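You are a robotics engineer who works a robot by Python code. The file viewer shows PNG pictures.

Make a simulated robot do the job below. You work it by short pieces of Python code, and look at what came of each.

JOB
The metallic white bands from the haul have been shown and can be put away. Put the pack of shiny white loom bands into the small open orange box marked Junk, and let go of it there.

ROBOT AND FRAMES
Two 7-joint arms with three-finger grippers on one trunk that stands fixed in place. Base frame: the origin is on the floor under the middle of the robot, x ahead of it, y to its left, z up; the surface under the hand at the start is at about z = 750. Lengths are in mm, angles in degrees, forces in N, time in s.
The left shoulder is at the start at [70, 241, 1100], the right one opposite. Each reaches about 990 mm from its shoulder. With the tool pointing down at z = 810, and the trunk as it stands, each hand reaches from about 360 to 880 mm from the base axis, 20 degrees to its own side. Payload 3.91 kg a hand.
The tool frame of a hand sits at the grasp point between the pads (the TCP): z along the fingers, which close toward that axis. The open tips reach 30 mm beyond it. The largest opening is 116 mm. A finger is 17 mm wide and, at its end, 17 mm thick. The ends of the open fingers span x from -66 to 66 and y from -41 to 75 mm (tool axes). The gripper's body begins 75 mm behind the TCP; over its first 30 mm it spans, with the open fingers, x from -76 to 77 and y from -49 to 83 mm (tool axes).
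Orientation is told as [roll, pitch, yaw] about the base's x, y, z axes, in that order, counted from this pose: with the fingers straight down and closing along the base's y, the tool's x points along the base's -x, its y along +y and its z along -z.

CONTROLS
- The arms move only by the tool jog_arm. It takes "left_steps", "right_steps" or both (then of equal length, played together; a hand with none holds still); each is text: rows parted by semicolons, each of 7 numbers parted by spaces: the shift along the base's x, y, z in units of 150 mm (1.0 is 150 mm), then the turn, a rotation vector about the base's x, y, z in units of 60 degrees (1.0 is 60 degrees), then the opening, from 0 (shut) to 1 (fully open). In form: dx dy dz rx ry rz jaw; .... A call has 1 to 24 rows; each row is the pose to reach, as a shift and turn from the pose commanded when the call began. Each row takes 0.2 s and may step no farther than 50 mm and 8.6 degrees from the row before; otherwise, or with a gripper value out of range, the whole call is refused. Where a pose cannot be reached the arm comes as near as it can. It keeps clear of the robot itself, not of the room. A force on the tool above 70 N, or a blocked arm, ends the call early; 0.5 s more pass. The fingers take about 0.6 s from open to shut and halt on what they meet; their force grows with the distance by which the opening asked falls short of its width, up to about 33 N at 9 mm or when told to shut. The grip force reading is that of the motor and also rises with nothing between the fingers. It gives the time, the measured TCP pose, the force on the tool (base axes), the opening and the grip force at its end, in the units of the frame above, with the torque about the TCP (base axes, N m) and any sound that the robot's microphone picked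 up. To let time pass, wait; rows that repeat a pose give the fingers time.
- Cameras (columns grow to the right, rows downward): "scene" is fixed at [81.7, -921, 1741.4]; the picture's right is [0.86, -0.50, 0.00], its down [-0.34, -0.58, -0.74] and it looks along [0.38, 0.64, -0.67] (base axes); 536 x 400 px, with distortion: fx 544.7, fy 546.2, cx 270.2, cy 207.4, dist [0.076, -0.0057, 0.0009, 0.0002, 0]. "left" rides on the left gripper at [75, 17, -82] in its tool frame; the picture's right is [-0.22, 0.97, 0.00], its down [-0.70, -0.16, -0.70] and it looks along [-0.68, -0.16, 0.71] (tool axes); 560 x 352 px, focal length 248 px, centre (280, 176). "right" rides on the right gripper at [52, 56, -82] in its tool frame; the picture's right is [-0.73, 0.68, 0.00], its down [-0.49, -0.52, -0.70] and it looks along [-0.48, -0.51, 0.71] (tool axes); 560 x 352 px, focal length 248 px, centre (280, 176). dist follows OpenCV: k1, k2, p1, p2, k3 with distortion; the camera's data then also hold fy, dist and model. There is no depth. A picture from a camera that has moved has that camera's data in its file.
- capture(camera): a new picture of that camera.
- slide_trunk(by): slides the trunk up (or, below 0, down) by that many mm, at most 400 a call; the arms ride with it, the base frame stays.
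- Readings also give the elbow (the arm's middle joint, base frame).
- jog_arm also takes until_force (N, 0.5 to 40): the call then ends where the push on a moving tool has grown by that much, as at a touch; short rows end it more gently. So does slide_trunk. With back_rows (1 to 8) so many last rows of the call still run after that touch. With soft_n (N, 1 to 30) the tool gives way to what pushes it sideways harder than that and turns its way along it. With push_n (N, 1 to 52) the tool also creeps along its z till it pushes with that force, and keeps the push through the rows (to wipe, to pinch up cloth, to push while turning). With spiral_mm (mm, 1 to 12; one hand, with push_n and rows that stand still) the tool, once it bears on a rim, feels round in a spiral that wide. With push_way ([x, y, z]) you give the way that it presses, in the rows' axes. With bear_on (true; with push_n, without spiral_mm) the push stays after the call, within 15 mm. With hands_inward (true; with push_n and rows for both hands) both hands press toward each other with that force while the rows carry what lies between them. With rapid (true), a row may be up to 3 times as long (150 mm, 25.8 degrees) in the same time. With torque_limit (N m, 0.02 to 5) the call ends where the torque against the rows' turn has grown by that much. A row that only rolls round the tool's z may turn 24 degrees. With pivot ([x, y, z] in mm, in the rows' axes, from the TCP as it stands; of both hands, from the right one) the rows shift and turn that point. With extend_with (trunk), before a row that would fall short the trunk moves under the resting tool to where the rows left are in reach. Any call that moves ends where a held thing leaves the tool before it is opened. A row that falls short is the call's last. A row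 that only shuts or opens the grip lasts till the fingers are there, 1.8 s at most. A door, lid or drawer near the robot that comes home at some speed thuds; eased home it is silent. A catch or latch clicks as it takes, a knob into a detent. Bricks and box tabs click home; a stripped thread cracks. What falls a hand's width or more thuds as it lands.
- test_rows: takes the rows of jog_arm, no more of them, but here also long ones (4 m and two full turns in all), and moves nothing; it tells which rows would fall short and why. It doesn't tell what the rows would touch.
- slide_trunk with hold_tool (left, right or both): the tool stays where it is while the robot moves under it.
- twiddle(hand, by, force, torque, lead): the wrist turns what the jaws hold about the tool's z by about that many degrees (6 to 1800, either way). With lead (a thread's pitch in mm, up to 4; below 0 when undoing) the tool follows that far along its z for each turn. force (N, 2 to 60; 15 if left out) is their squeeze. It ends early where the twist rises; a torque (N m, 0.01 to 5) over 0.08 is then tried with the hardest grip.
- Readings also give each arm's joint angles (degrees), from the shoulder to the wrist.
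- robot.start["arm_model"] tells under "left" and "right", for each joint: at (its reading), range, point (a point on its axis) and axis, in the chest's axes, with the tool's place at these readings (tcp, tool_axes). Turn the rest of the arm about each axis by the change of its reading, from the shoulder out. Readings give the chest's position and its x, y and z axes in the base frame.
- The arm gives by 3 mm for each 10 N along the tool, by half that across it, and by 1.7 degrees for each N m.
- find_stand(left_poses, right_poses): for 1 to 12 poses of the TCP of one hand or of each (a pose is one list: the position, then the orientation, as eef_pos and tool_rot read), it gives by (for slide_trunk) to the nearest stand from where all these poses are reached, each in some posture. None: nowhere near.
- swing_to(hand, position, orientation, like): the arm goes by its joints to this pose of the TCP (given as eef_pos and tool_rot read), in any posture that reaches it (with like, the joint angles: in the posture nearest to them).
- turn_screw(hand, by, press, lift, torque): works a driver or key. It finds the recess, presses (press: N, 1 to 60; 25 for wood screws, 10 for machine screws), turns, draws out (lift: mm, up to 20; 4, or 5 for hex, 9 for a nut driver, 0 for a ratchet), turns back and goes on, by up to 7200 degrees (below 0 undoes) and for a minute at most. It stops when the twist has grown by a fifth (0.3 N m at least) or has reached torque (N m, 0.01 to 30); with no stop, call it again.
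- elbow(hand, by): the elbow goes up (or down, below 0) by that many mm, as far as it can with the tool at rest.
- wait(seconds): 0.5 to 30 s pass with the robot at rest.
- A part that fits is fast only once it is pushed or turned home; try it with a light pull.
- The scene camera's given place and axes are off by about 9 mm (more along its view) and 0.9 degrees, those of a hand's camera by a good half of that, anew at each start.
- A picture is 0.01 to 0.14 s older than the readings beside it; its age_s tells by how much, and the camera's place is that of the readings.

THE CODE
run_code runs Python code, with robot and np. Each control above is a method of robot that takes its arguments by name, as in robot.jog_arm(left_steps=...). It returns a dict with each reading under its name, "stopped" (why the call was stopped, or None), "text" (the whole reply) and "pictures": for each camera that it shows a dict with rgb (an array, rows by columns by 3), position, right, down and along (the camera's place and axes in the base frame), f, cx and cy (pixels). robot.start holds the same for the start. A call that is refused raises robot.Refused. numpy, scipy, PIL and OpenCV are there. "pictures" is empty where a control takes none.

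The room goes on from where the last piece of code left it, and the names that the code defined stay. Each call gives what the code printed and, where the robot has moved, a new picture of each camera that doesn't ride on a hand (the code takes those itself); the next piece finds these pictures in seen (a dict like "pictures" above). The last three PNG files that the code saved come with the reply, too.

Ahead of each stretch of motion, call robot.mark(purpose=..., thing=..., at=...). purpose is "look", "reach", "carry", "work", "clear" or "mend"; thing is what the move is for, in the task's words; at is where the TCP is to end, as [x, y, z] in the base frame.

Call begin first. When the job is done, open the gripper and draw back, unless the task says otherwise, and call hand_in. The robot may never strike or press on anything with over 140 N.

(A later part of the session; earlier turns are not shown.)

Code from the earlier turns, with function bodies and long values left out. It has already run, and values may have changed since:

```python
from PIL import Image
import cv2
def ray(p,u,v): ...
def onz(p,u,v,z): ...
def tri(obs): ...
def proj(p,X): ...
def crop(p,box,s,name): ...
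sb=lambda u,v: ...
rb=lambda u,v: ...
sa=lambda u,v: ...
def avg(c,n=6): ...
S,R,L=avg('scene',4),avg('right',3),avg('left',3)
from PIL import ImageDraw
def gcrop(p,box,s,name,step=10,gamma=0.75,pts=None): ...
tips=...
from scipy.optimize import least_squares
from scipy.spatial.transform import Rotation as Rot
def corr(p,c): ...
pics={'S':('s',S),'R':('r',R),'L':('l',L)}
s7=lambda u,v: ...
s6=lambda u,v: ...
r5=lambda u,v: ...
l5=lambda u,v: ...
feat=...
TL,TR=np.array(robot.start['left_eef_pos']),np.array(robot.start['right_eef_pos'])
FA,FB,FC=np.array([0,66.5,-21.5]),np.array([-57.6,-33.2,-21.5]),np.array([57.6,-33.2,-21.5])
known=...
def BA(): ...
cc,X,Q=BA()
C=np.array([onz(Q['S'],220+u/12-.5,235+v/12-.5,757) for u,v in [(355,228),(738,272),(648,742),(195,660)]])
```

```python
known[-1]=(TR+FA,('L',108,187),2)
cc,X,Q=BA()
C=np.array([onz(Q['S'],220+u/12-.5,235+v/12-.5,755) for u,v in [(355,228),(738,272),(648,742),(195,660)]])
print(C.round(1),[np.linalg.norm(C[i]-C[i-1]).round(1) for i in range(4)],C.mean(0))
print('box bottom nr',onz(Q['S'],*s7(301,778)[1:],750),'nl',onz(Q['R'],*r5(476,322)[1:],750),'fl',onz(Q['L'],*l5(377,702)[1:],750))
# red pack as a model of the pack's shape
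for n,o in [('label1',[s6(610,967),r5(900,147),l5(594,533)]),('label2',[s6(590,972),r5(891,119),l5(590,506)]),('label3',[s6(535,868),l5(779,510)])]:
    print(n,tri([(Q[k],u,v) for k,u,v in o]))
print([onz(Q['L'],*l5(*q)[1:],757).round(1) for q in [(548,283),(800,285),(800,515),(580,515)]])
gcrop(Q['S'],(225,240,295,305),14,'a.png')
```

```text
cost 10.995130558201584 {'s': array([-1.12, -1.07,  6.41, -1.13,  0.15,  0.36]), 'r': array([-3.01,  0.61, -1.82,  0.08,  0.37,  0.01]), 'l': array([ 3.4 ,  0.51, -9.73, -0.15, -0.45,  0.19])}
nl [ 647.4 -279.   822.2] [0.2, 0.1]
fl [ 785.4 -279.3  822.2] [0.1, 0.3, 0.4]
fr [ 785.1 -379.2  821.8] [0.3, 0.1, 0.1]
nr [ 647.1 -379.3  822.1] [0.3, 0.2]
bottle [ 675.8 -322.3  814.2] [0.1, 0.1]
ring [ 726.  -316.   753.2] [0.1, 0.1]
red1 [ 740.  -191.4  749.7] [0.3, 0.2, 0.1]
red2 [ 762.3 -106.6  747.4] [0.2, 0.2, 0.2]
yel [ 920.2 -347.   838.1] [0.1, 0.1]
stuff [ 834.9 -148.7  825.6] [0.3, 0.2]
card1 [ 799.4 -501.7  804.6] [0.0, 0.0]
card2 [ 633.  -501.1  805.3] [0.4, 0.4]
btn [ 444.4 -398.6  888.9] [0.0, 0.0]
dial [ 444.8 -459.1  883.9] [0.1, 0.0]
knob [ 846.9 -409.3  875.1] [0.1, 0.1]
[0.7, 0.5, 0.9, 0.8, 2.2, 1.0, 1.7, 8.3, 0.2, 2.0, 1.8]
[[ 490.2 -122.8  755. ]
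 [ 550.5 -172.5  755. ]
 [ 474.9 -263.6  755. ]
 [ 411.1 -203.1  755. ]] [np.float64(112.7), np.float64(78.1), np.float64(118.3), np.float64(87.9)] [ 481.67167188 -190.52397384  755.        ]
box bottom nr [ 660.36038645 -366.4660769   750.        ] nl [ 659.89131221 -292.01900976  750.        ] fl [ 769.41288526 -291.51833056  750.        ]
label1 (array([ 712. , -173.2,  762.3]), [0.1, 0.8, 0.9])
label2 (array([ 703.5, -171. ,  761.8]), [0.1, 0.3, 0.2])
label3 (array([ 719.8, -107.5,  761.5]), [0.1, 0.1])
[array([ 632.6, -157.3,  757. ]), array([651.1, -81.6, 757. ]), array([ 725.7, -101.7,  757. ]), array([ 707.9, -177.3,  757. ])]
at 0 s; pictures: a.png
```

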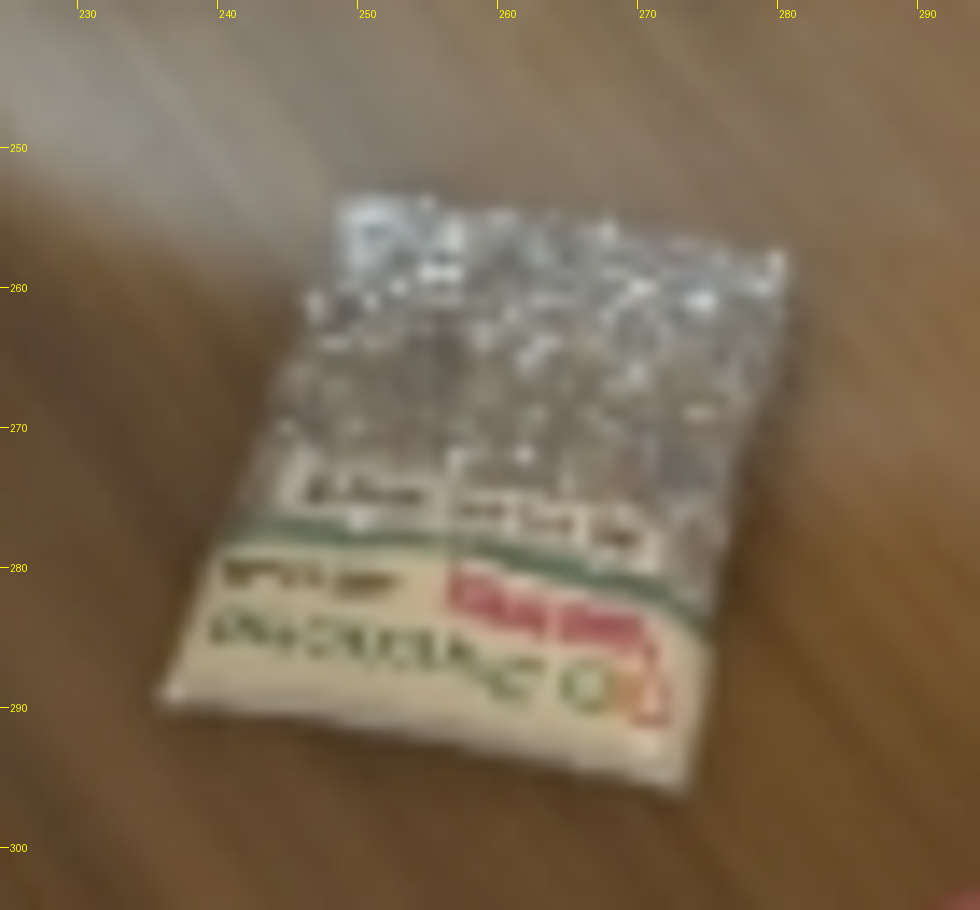

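```python
print('bottle base proj',proj(Q['R'],[676,-322,753]),proj(Q['S'],[676,-322,780]))
print('desk edge',onz(Q['S'],190,252,750),onz(Q['S'],270,385,750))
cmd={'p':TR.copy(),'R':Rot.from_euler('xyz',robot.start['right_tool_rot'],degrees=True),'j':1.0}
def rows_of(poses):
    out=[]
    for p,Rr,j in poses:
        d=(np.array(p)-cmd['p'])/150;rv=(Rr*cmd['R'].inv()).as_rotvec(degrees=True)/60
        out.append(' '.join(f'{x:.5f}' for x in [*d,*rv,j]))
    return ';'.join(out)
def line(p,Rr,j,n):
    p=np.array(p,float);rv=(Rr*cmd['R'].inv()).as_rotvec();o=[]
    for i in range(1,n+1):
        t=i/n;s=t*t*(3-2*t)
        o.append((cmd['p']+(p-cmd['p'])*s,Rot.from_rotvec(rv*s)*cmd['R'],cmd['j']+(j-cmd['j'])*s))
    return o
def show(r):
    print({k:r[k] for k in r if k.startswith('right') or k in('t','stopped','sound')})
def go(poses,**kw):
    r=robot.jog_arm(right_steps=rows_of(poses),**kw)
    if r['stopped']:
        cmd.update(p=np.array(r['right_eef_pos']),R=Rot.from_euler('xyz',r['right_tool_rot'],degrees=True),j=poses[-1][2])
    else: cmd.update(p=np.array(poses[-1][0],float),R=poses[-1][1],j=poses[-1][2])
    print('\n'.join(l for l in r['text'].split('\n') if not l.startswith(('left','chest a'))));return r
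yaw=lambda a:Rot.from_euler('z',a,degrees=True)
ps=line([464,-210,845],yaw(18),1,11)
t=robot.test_rows(right_steps=rows_of(ps));print(t['text'])
```

```text
bottle base proj [274.44804551  85.02701138] [362.24055608 271.13051212]
desk edge [370.94769082 -40.55330759 750.        ] [ 360.74789978 -441.0678984   750.        ]
every row is in reach
at 0 s; pictures: scene
```

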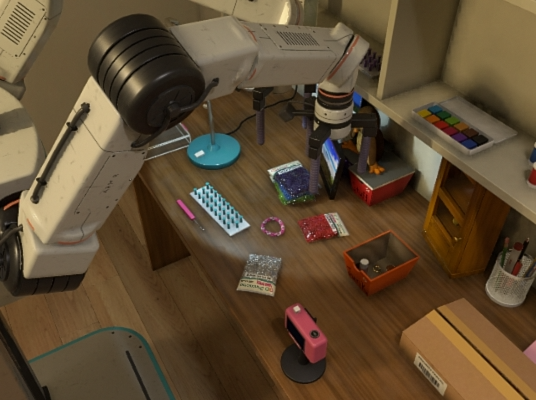

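```python
robot.mark(purpose='reach',thing='pack of shiny white loom bands',at=[464,-210,782])
r=go(ps)
R1=avg('right',3);Q['R1']=corr(R1,cc['r'])
gcrop(Q['R1'],(0,0,560,352),2,'a.png',50,pts=C)
gcrop(Q['R1'],(140,0,460,220),4,'b.png',20)
```

```text
t: 3.2
right_eef_pos: [464.3, -207.7, 847.7]
right_tool_rot: [0.3, -0.1, 17.7]
right_force: [-0.4, 1.0, 0.6]
right_wrist_torque: [0.0, 0.02, -0.02]
right_gripper_width: 116.0
right_grip_force: 0.0
right_joint angles: [150.4, 16.2, 12.7, 128.0, -31.9, -36.3, 31.8]
right_elbow: [272.0, -334.7, 1393.9]
right joints allow a turn about the tool's z of: [170.0, -250.0]
trunk travel left (down, up): [-637.0, 203.0]
chest position: [5.1, -1.1, 1099.6]
at 3 s; pictures: scene, a.png, b.png
```

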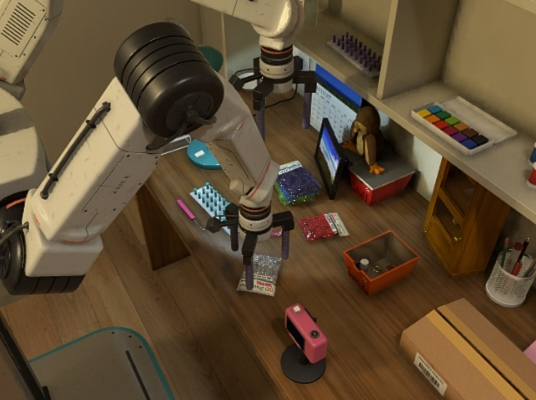

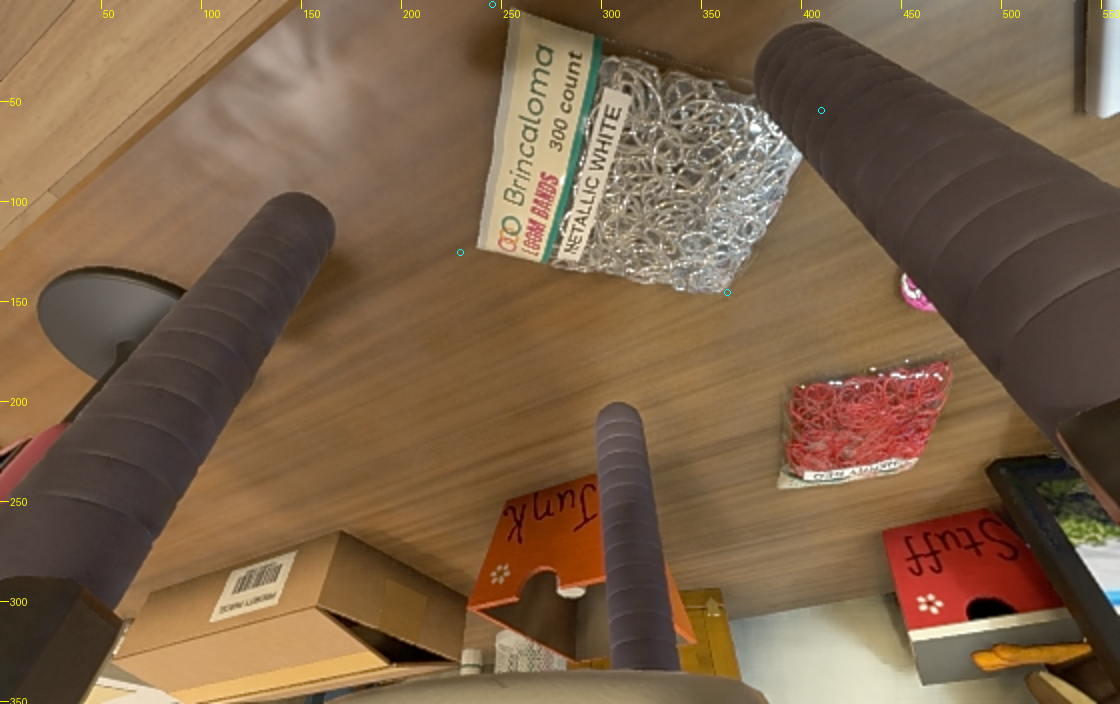

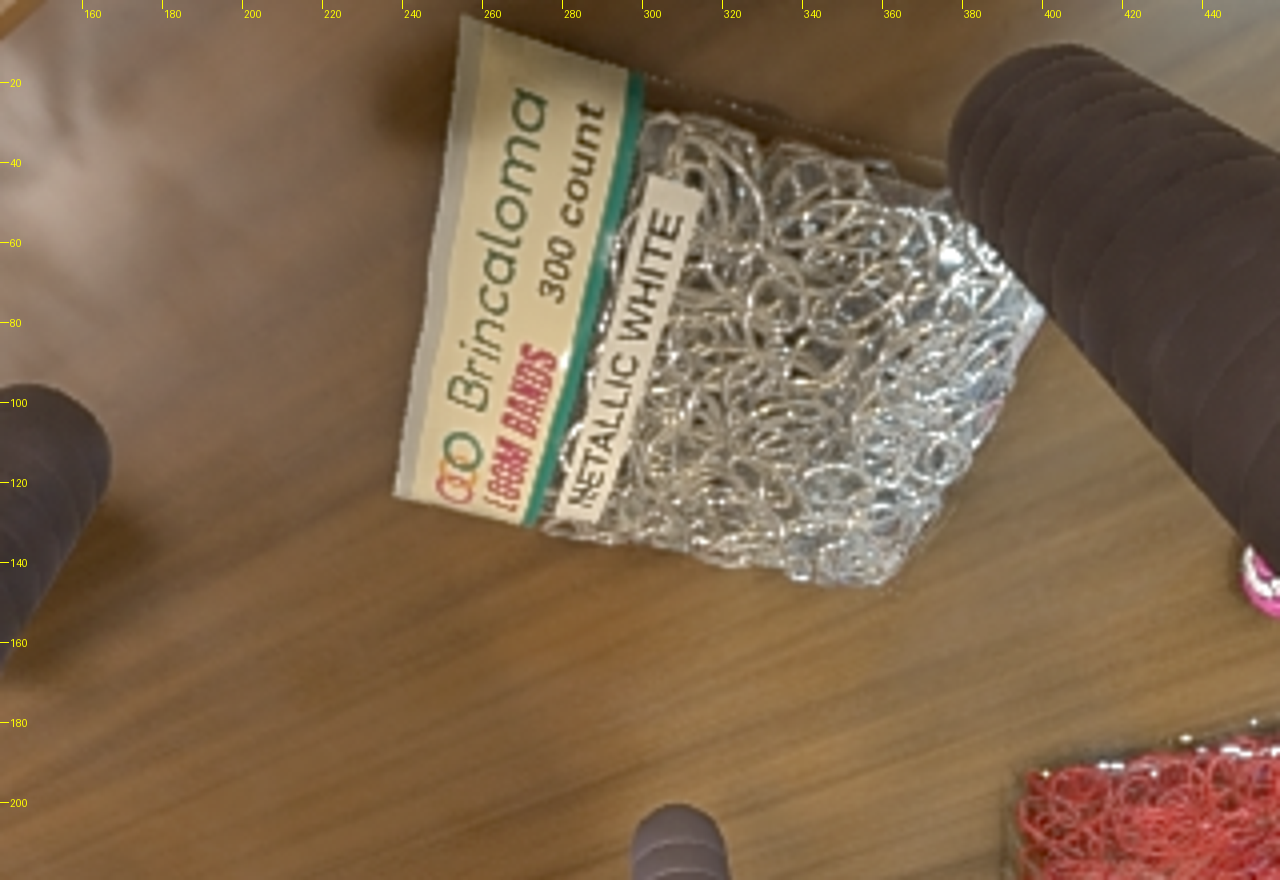

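```python
pics['R1']=('r',R1)
S1=avg('scene',3);pics['S1']=('s',S1)
a2=lambda u,v:('R1',u/2-.5,v/2-.5)
b4=lambda u,v:('R1',140+u/4-.5,v/4-.5)
s14=lambda u,v:('S',225+u/14-.5,240+v/14-.5)
feat['nr'].append(a2(467,610));feat['fl'].append(a2(697,644));feat['stuff'].append(a2(907,636));feat['red1'].append(a2(778,489));feat['card2'].append(a2(317,606))
feat['h1']=[s14(157,707),b4(461,13)]
feat['h2']=[s14(690,795),b4(392,495)]
feat['g1']=[s14(228,533),b4(637,72)]
feat['g2']=[s14(712,627),b4(529,524)]
feat['O']=[s14(592,688),b4(461,451)]
feat['bnr']=[s7(301,778),a2(506,501)]
cc,X,Q=BA()
def ortho(p,z,x0,x1,y0,y1,s,name):
    xs=np.arange(x1,x0,-1/s);ys=np.arange(y1,y0,-1/s)
    XX,YY=np.meshgrid(xs,ys,indexing='ij');W=np.stack([XX,YY,np.full_like(XX,z)],-1)
    uv=proj(p,W.reshape(-1,3)).astype(np.float32)
    im=cv2.remap(p['rgb'],uv[0].reshape(XX.shape),uv[1].reshape(XX.shape),cv2.INTER_CUBIC)
    im=Image.fromarray((255*(im/255.)**.75).astype(np.uint8));d=ImageDraw.Draw(im)
    for x in range((x0//20+1)*20,x1,20): d.text((10,(x1-x)*s-5),f'x{x}',fill='yellow');d.line([(0,(x1-x)*s),(8,(x1-x)*s)],fill='yellow')
    for y in range((y0//20+1)*20,y1,20): d.text(((y1-y)*s+2,8),f'y{y}',fill='yellow');d.line([((y1-y)*s,0),((y1-y)*s,8)],fill='yellow')
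    im.save(name)
ortho(Q['R1'],756,395,575,-285,-105,5,'a.png')
gcrop(Q['R1'],(375,165,490,255),9,'b.png')
gcrop(Q['S1'],(205,190,315,305),8,'c.png')
```

```text
cost 16.356903948485492 {'s': array([-0.51, -0.44, 10.3 , -1.06,  0.12,  0.42]), 'r': array([-3.26,  0.6 , -1.31,  0.18,  0.41,  0.12]), 'l': array([ 3.58,  0.52, -9.62, -0.16, -0.52,  0.25])}
nl [ 646.9 -278.2  823.7] [0.2, 0.1]
fl [ 784.  -278.8  824. ] [0.1, 0.4, 0.4, 0.4]
fr [ 783.6 -378.   823.3] [0.4, 0.1, 0.1]
nr [ 646.7 -377.7  823.9] [0.4, 0.4, 0.4]
bottle [ 675.3 -321.3  815.2] [0.1, 0.1]
ring [ 725.2 -314.9  754.4] [0.1, 0.1]
red1 [ 739.2 -190.6  751.3] [0.3, 0.3, 0.3, 0.4]
red2 [ 761.4 -106.6  749.2] [0.3, 0.2, 0.3]
yel [ 917.2 -345.6  840.1] [0.1, 0.1]
stuff [ 833.9 -148.9  826.5] [0.4, 0.2, 0.1]
card1 [ 798.2 -500.   805.1] [0.1, 0.1]
card2 [ 632.9 -499.   804.8] [0.3, 0.6, 0.2]
btn [ 444.8 -397.2  889.3] [0.0, 0.0]
dial [ 445.2 -457.5  884.1] [0.1, 0.0]
knob [ 845.3 -408.4  876.2] [0.1, 0.1]
h1 [ 414.5 -199.4  750.1] [0.7, 0.1]
h2 [ 478.2 -258.6  749.9] [0.0, 0.0]
g1 [ 432.4 -179.2  760.4] [1.8, 0.1]
g2 [ 495.8 -235.2  755.4] [0.4, 0.1]
O [ 473.  -237.3  758. ] [0.2, 0.1]
bnr [ 660.5 -364.4  749.3] [0.2, 0.1]
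[0.7, 0.6, 0.6, 0.6, 1.5, 0.8, 2.2, 8.0, 0.5, 2.1, 1.7]
at 3 s; pictures: a.png, b.png, c.png
```

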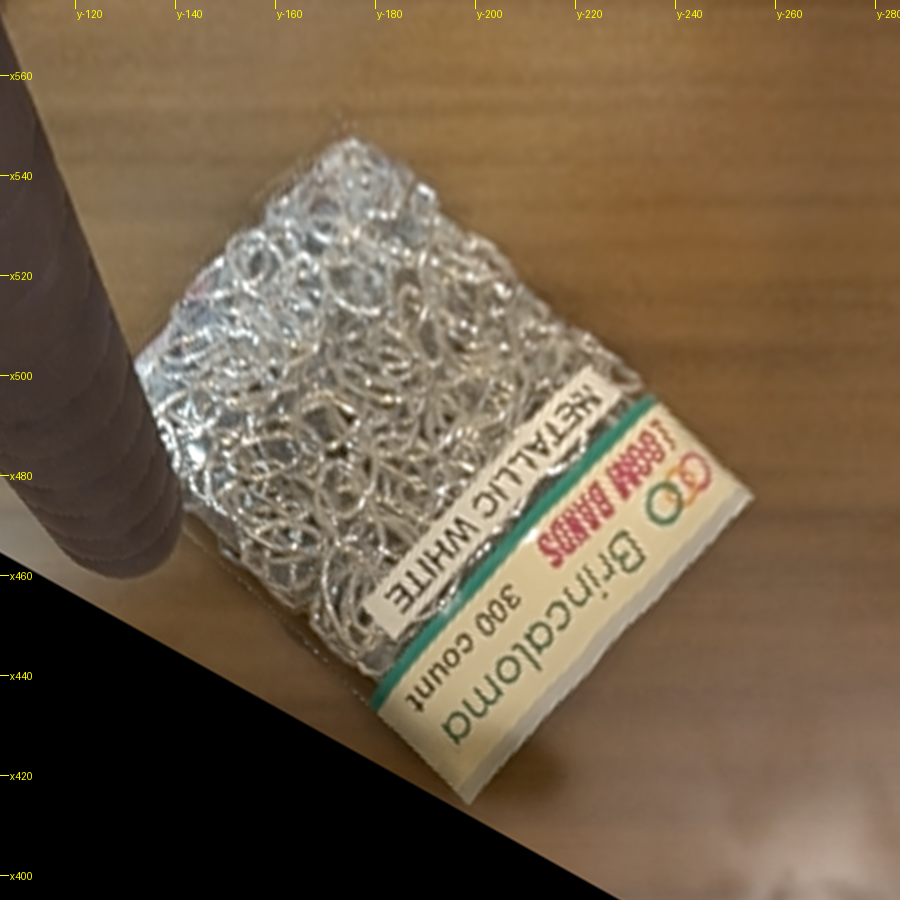

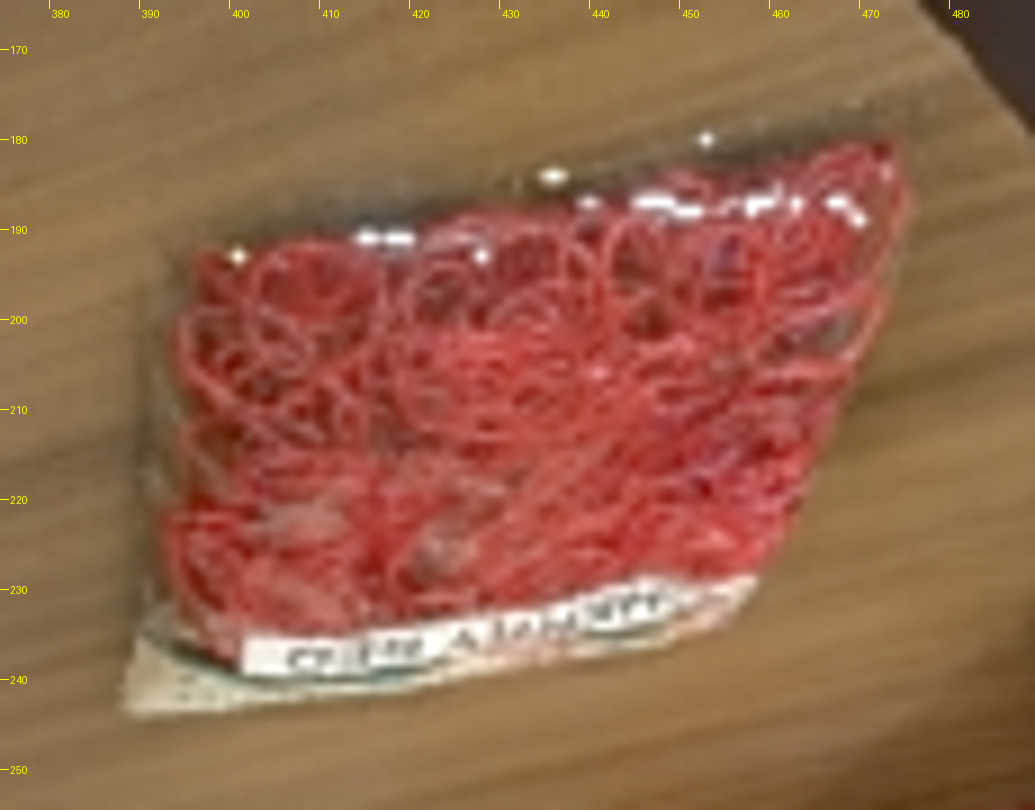

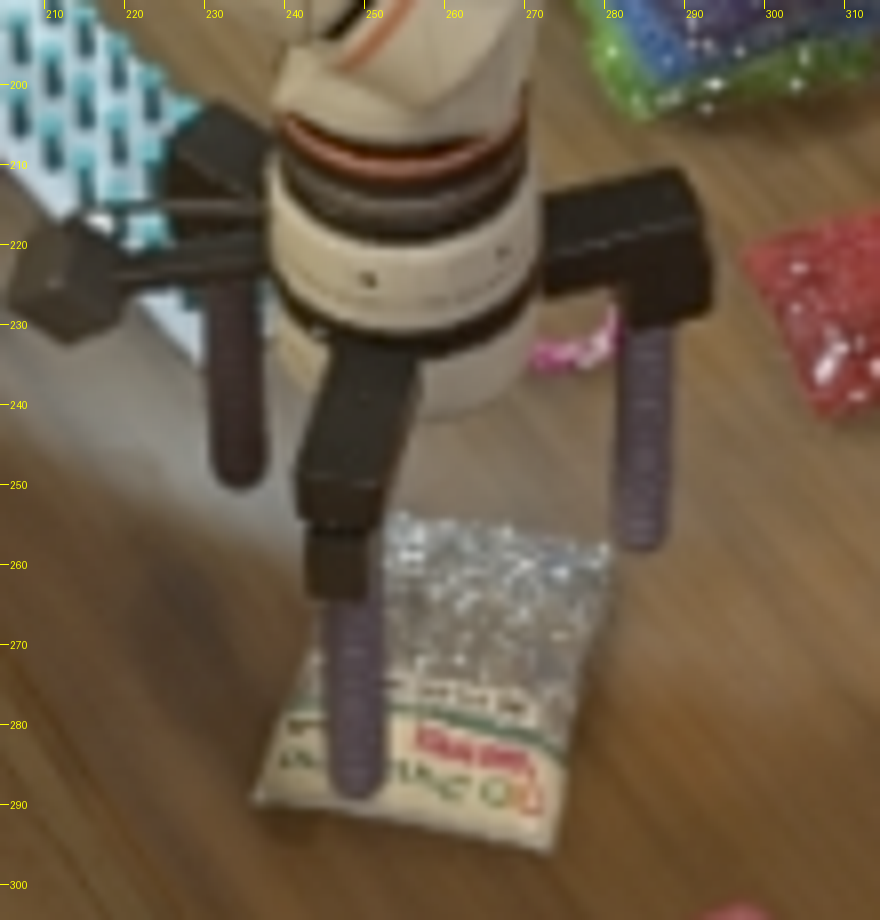

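```python
cmd['p']=np.array(r['right_eef_pos'])
robot.mark(purpose='reach',thing='pack of shiny white loom bands',at=[459.5,-213.6,781])
r=go(line([459.5,-213.6,786],yaw(17.8),1,5))
R2=avg('right',3);Q['R2']=corr(R2,cc['r'])
S2=avg('scene',3);Q['S2']=corr(S2,cc['s'])
gcrop(Q['R2'],(0,0,560,352),2,'a.png',50,pts=[X[k] for k in ['h1','h2','g1','g2','O']])
gcrop(Q['S2'],(205,210,315,325),8,'b.png')
```

```text
t: 4.7
right_eef_pos: [459.1, -216.0, 784.1]
right_tool_rot: [0.3, 0.0, 17.7]
right_force: [-0.1, 0.3, -0.5]
right_wrist_torque: [-0.01, 0.01, 0.01]
right_gripper_width: 116.0
right_grip_force: 0.1
right_joint angles: [141.9, 12.2, 9.6, 127.3, -39.4, -25.0, 32.4]
right_elbow: [320.9, -314.7, 1366.7]
right joints allow a turn about the tool's z of: [190.0, -240.0]
trunk travel left (down, up): [-637.0, 203.0]
chest position: [5.3, -1.0, 1100.1]
at 5 s; pictures: scene, a.png, b.png
```

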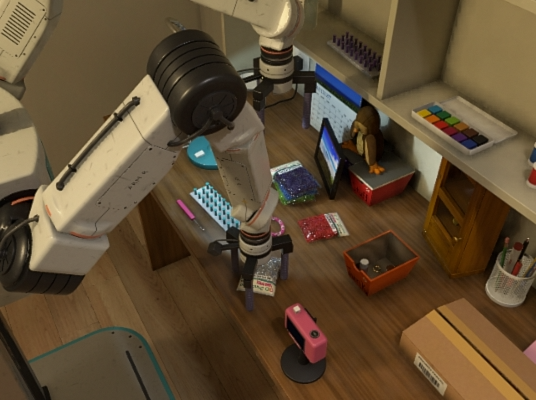

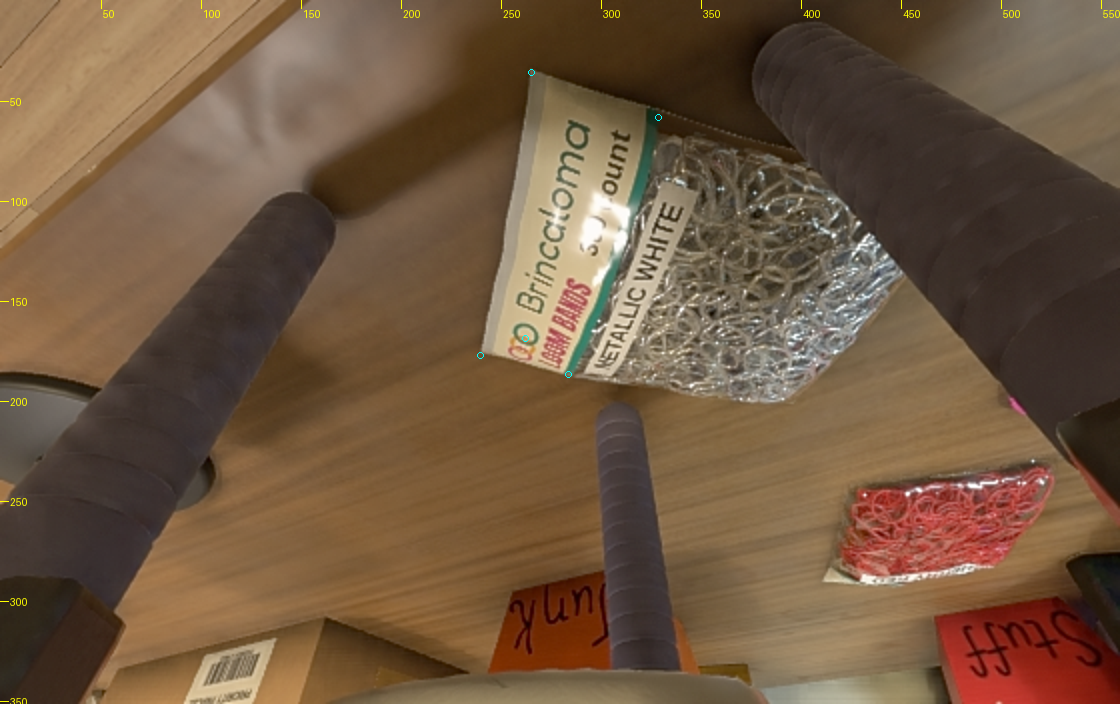

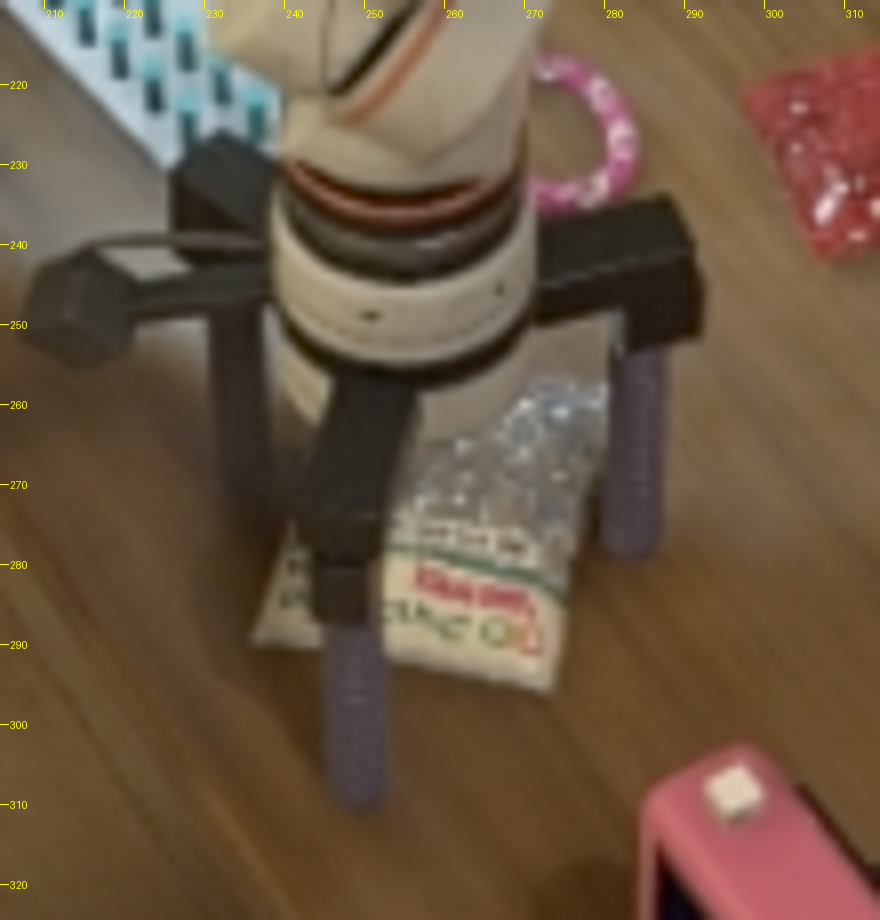

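```python
cmd['p']=np.array(r['right_eef_pos']);p0=cmd['p'].copy()
ps=[(p0+[0.4*min(i/3,1),2.0*min(i/3,1),-0.8*i],cmd['R'],1) for i in range(1,8)]
ps.append((ps[-1][0]+[0,0,1.5],cmd['R'],1))
r=go(ps,until_force=3,back_rows=1)
```

```text
t: 6.6
right_eef_pos: [458.8, -213.4, 780.2]
right_tool_rot: [0.2, 0.0, 17.8]
right_force: [0.1, 0.3, 0.5]
right_wrist_torque: [-0.07, 0.02, 0.03]
right_gripper_width: 116.0
right_grip_force: 0.0
right_joint angles: [141.2, 11.5, 9.6, 127.2, -39.6, -24.2, 32.6]
right_elbow: [322.6, -309.3, 1362.3]
right joints allow a turn about the tool's z of: [190.0, -240.0]
trunk travel left (down, up): [-637.0, 203.0]
chest position: [5.6, -1.5, 1098.6]
at 7 s; pictures: scene
```

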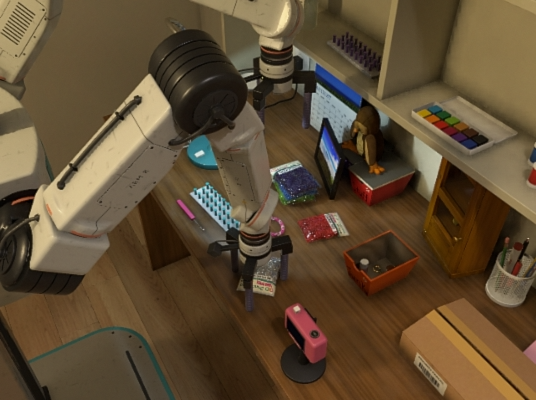

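```python
print(r['stopped'])
p0=cmd['p'].copy()
r=go([(p0,cmd['R'],j) for j in [0.92,0.85,0.79,0.74,0.74]])
R3=avg('right',3);Q['R3']=corr(R3,cc['r'])
S3=avg('scene',3);Q['S3']=corr(S3,cc['s'])
gcrop(Q['R3'],(0,0,560,352),2,'a.png',50,pts=[X[k] for k in ['h1','h2','g1','g2','O']])
gcrop(Q['S3'],(205,210,315,325),8,'b.png')
```

```text
None
t: 13.7
right_eef_pos: [459.2, -213.5, 780.3]
right_tool_rot: [0.3, 0.0, 17.8]
right_force: [1.0, -0.5, 0.3]
right_mean force: [-0.11, -0.04, 0.15]
right_wrist_torque: [-0.04, -0.01, 0.01]
right_gripper_width: 85.1
right_grip_force: 0.5
right_joint angles: [141.2, 11.6, 9.6, 127.1, -39.6, -24.2, 32.5]
right_elbow: [322.2, -312.3, 1366.3]
right joints allow a turn about the tool's z of: [190.0, -240.0]
trunk travel left (down, up): [-637.0, 203.0]
chest position: [5.5, -1.5, 1098.6]
at 14 s; pictures: scene, a.png, b.png
```

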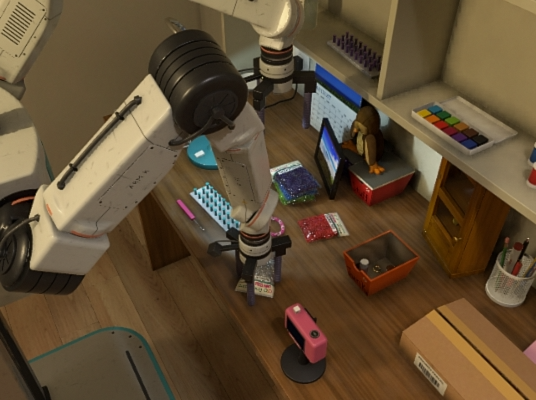

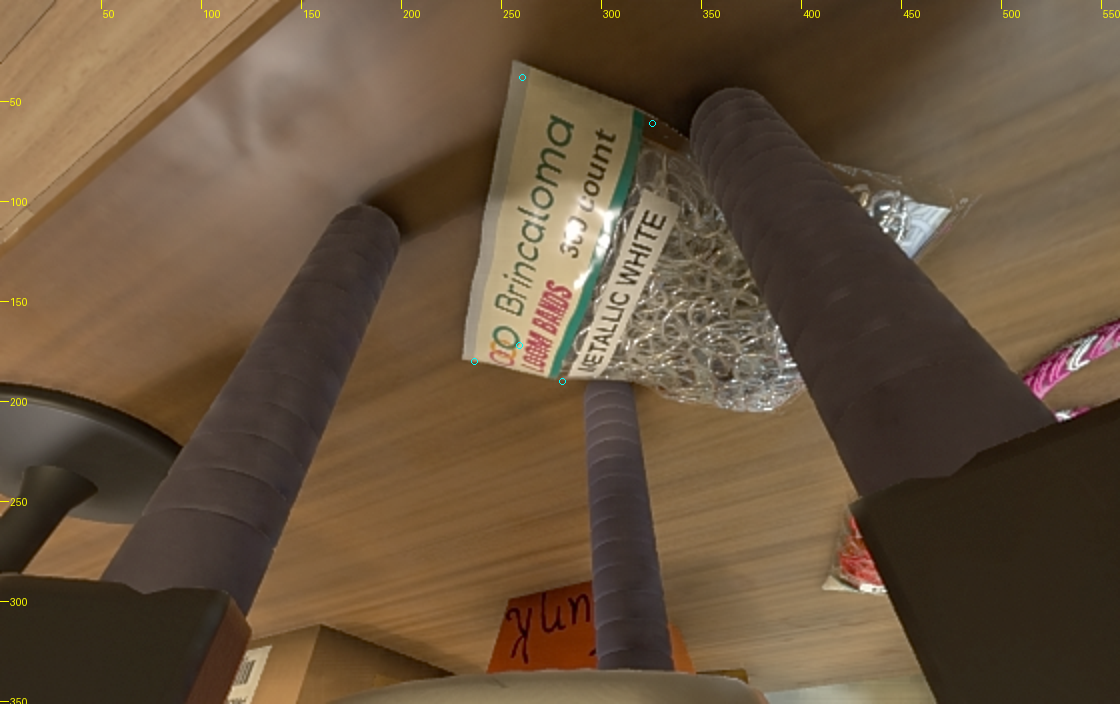

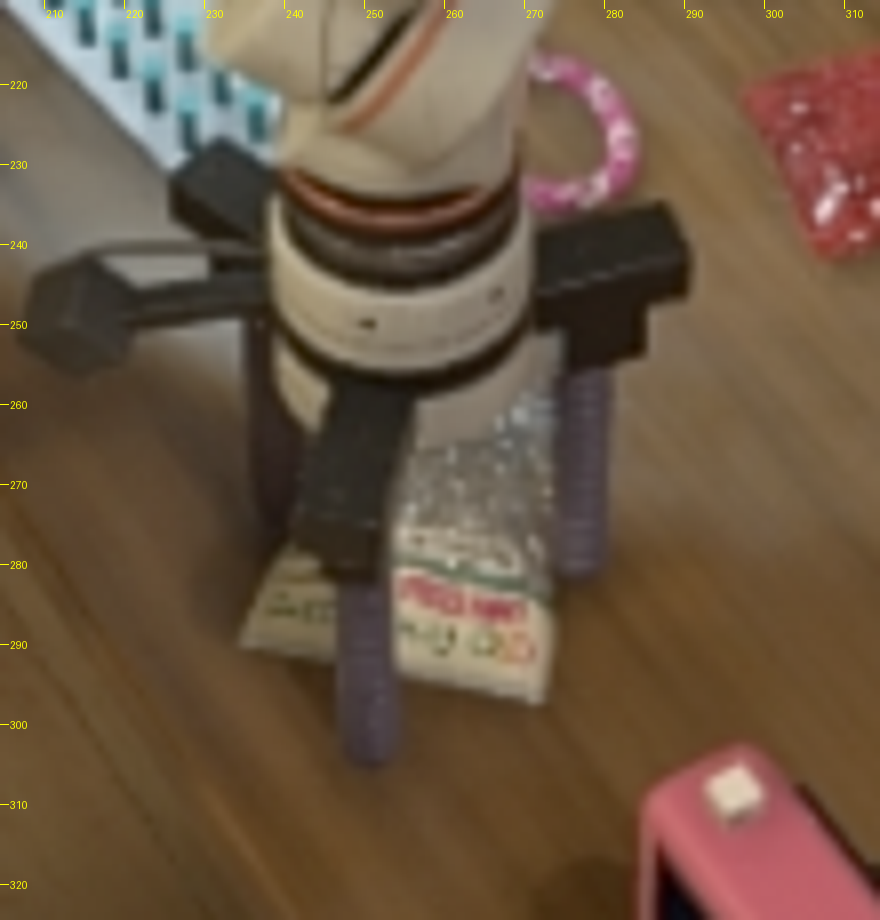

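```python
U=np.array([.675,.737,0])
p0=cmd['p'].copy()
r=go([(p0+U*1.1*(i+1),cmd['R'],j) for i,j in enumerate([0.66,0.58,0.5])])
def look(n=2):
    global Rn,Sn
    Rn=corr(avg('right',n),cc['r']);Sn=corr(avg('scene',n),cc['s'])
look()
gcrop(Rn,(0,0,560,352),2,'a.png',50,pts=[X[k] for k in ['h1','h2','g1','g2','O']])
gcrop(Sn,(205,210,315,325),8,'b.png')
```

```text
t: 14.8
right_eef_pos: [461.4, -211.5, 780.7]
right_tool_rot: [0.2, -0.1, 17.7]
right_force: [0.1, 0.4, 0.1]
right_wrist_torque: [0.02, 0.02, 0.03]
right_gripper_width: 57.9
right_grip_force: 1.7
right_joint angles: [141.0, 11.3, 10.0, 126.7, -39.2, -24.4, 32.6]
right_elbow: [324.6, -309.8, 1362.5]
right joints allow a turn about the tool's z of: [190.0, -240.0]
trunk travel left (down, up): [-637.0, 203.0]
chest position: [5.6, -1.7, 1098.6]
at 15 s; pictures: scene, a.png, b.png
```

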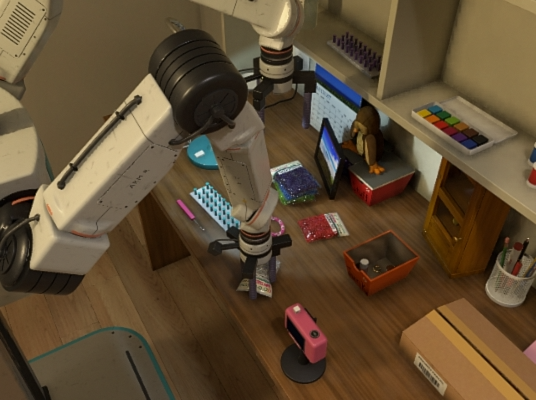

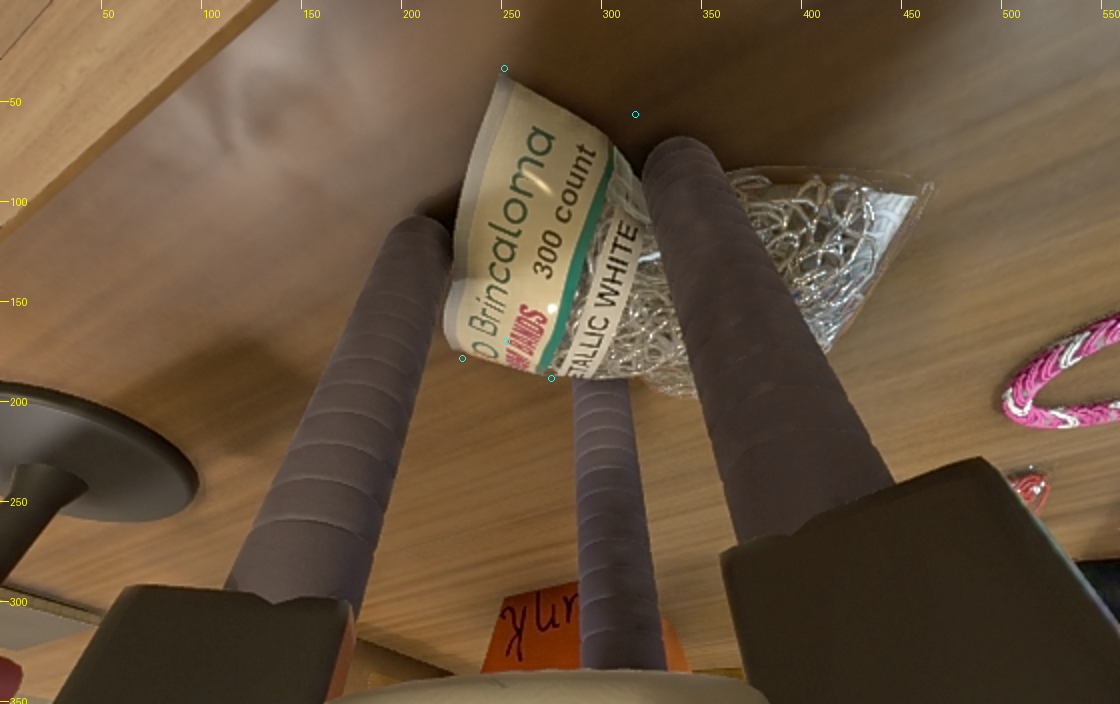

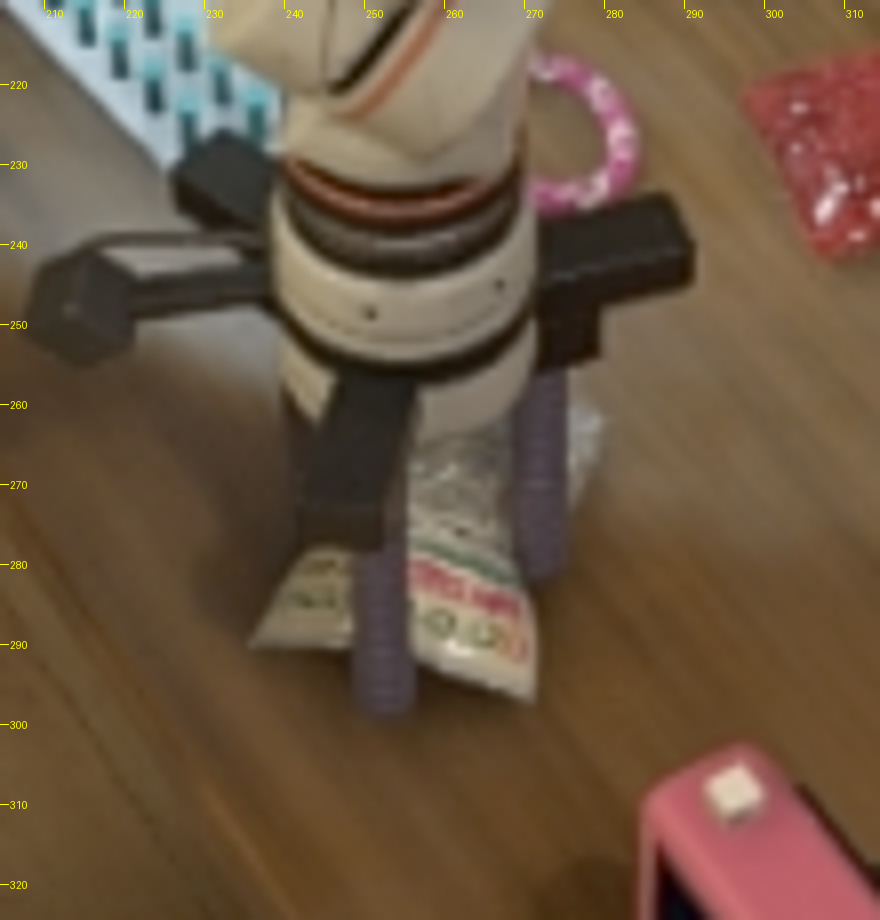

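```python
gcrop(Q['S'],(340,60,536,240),5,'a.png')
gcrop(Q['R'],(280,130,560,352),4,'b.png',20)
def yline(obs):
    A=[];b=[]
    for p,u,v in obs:
        o,d=ray(p,u,v);n=np.array([d[2],-d[0]]);n/=np.linalg.norm(n);A.append(n);b.append(n@o[[0,2]])
    x=np.linalg.lstsq(np.array(A),np.array(b),rcond=None)[0];return x.round(1),(np.array(A)@x-b).round(1)
print('shelf lower edge',yline([(Q['S'],535,221),(Q['S'],420,146),(Q['R'],545,255),(Q['R'],340,315),(Q['L'],460,294),(Q['L'],200,314)]))
for n,q in dict(nl=(474,388),fl=(764,652),fr=(564,808),nr=(275,596)).items(): print(n,'inner',onz(Q['R'],*r5(*q)[1:],823.7).round(1))
for n,q in dict(nl=(148,472),fl=(458,329),fr=(641,500),nr=(323,657)).items(): print(n,'inner',onz(Q['S'],*s7(*q)[1:],823.7).round(1))
print('floor fr',onz(Q['R'],*r5(558,654)[1:],753).round(1),'floor fl',onz(Q['S'],*s7(423,509)[1:],753).round(1))
print('cabinet',onz(Q['S'],*s7(882,655)[1:],750).round(1),onz(Q['S'],*s7(683,345)[1:],750).round(1))
```

```text
shelf lower edge (array([ 812.7, 1065.6]), array([ 6.8, -6.6,  0.1, -1.2,  0.8,  0. ]))
nl inner [ 652.7 -285.2  823.7]
fl inner [ 776.4 -284.1  823.7]
fr inner [ 776.5 -371.8  823.7]
nr inner [ 651.7 -372.4  823.7]
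nl inner [ 651.5 -283.9  823.7]
fl inner [ 778.2 -284.6  823.7]
fr inner [ 778.5 -373.   823.7]
nr inner [ 651.9 -372.6  823.7]
floor fr [ 765.7 -359.   753. ] floor fl [ 765.9 -296.6  753. ]
cabinet [ 855.9 -420.7  750. ] [ 897.6 -280.6  750. ]
at 15 s; pictures: a.png, b.png
```

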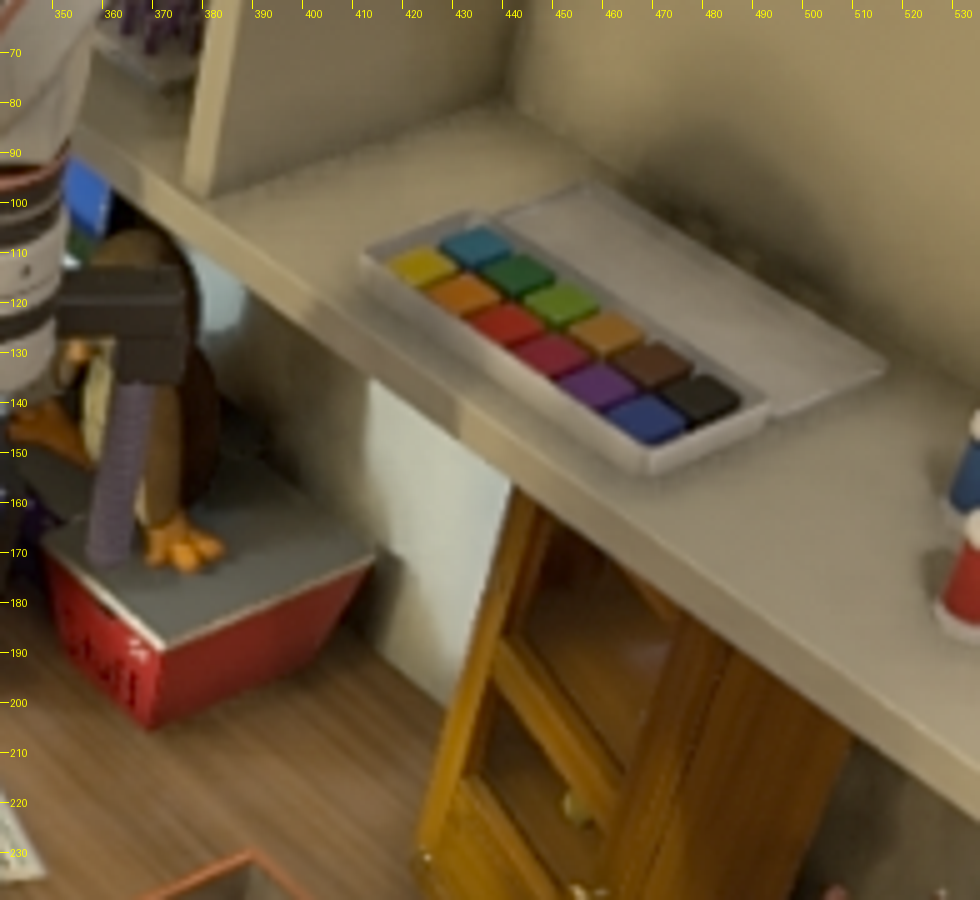

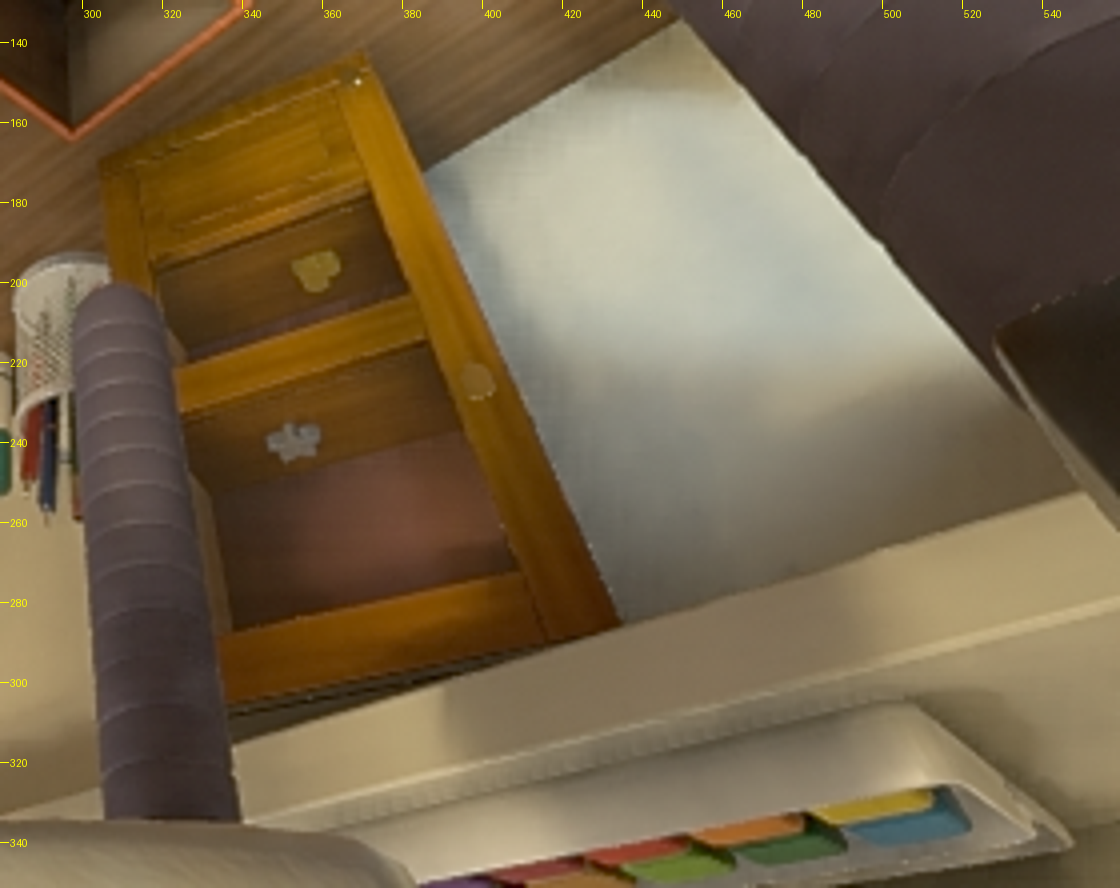

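```python
print('lower',yline([(Q['S'],340+370/5-.5,60+376/5-.5),(Q['S'],340+850/5-.5,60+733/5-.5),(Q['R'],280+1080/4-.5,130+493/4-.5),(Q['R'],280+240/4-.5,130+745/4-.5),(Q['L'],460,294),(Q['L'],200,314)]))
print('upper',yline([(Q['S'],340+205/5-.5,60+198/5-.5),(Q['S'],340+975/5-.5,60+785/5-.5),(Q['R'],280+1110/4-.5,130+600/4-.5),(Q['R'],280+420/4-.5,130+795/4-.5)]))
gcrop(Q['S'],(230,0,400,200),5,'a.png',pts=[TR+[0,0,z] for z in (75,100,170,225,280)]+[TR+[50,0,225],TR+[50,0,280],TR+[43,-25,225]])
gcrop(Sn,(130,20,330,310),3,'b.png',20,pts=[cmd['p']+[0,0,z] for z in (75,100,170,225,280)])
```

```text
lower (array([ 819.5, 1063.3]), array([ 0.9, -0.8, -0.5, -0.7,  0.9,  0.2]))
upper (array([ 820.2, 1082.3]), array([ 5.2, -5.1, -2. ,  1.9]))
at 15 s; pictures: a.png, b.png
```

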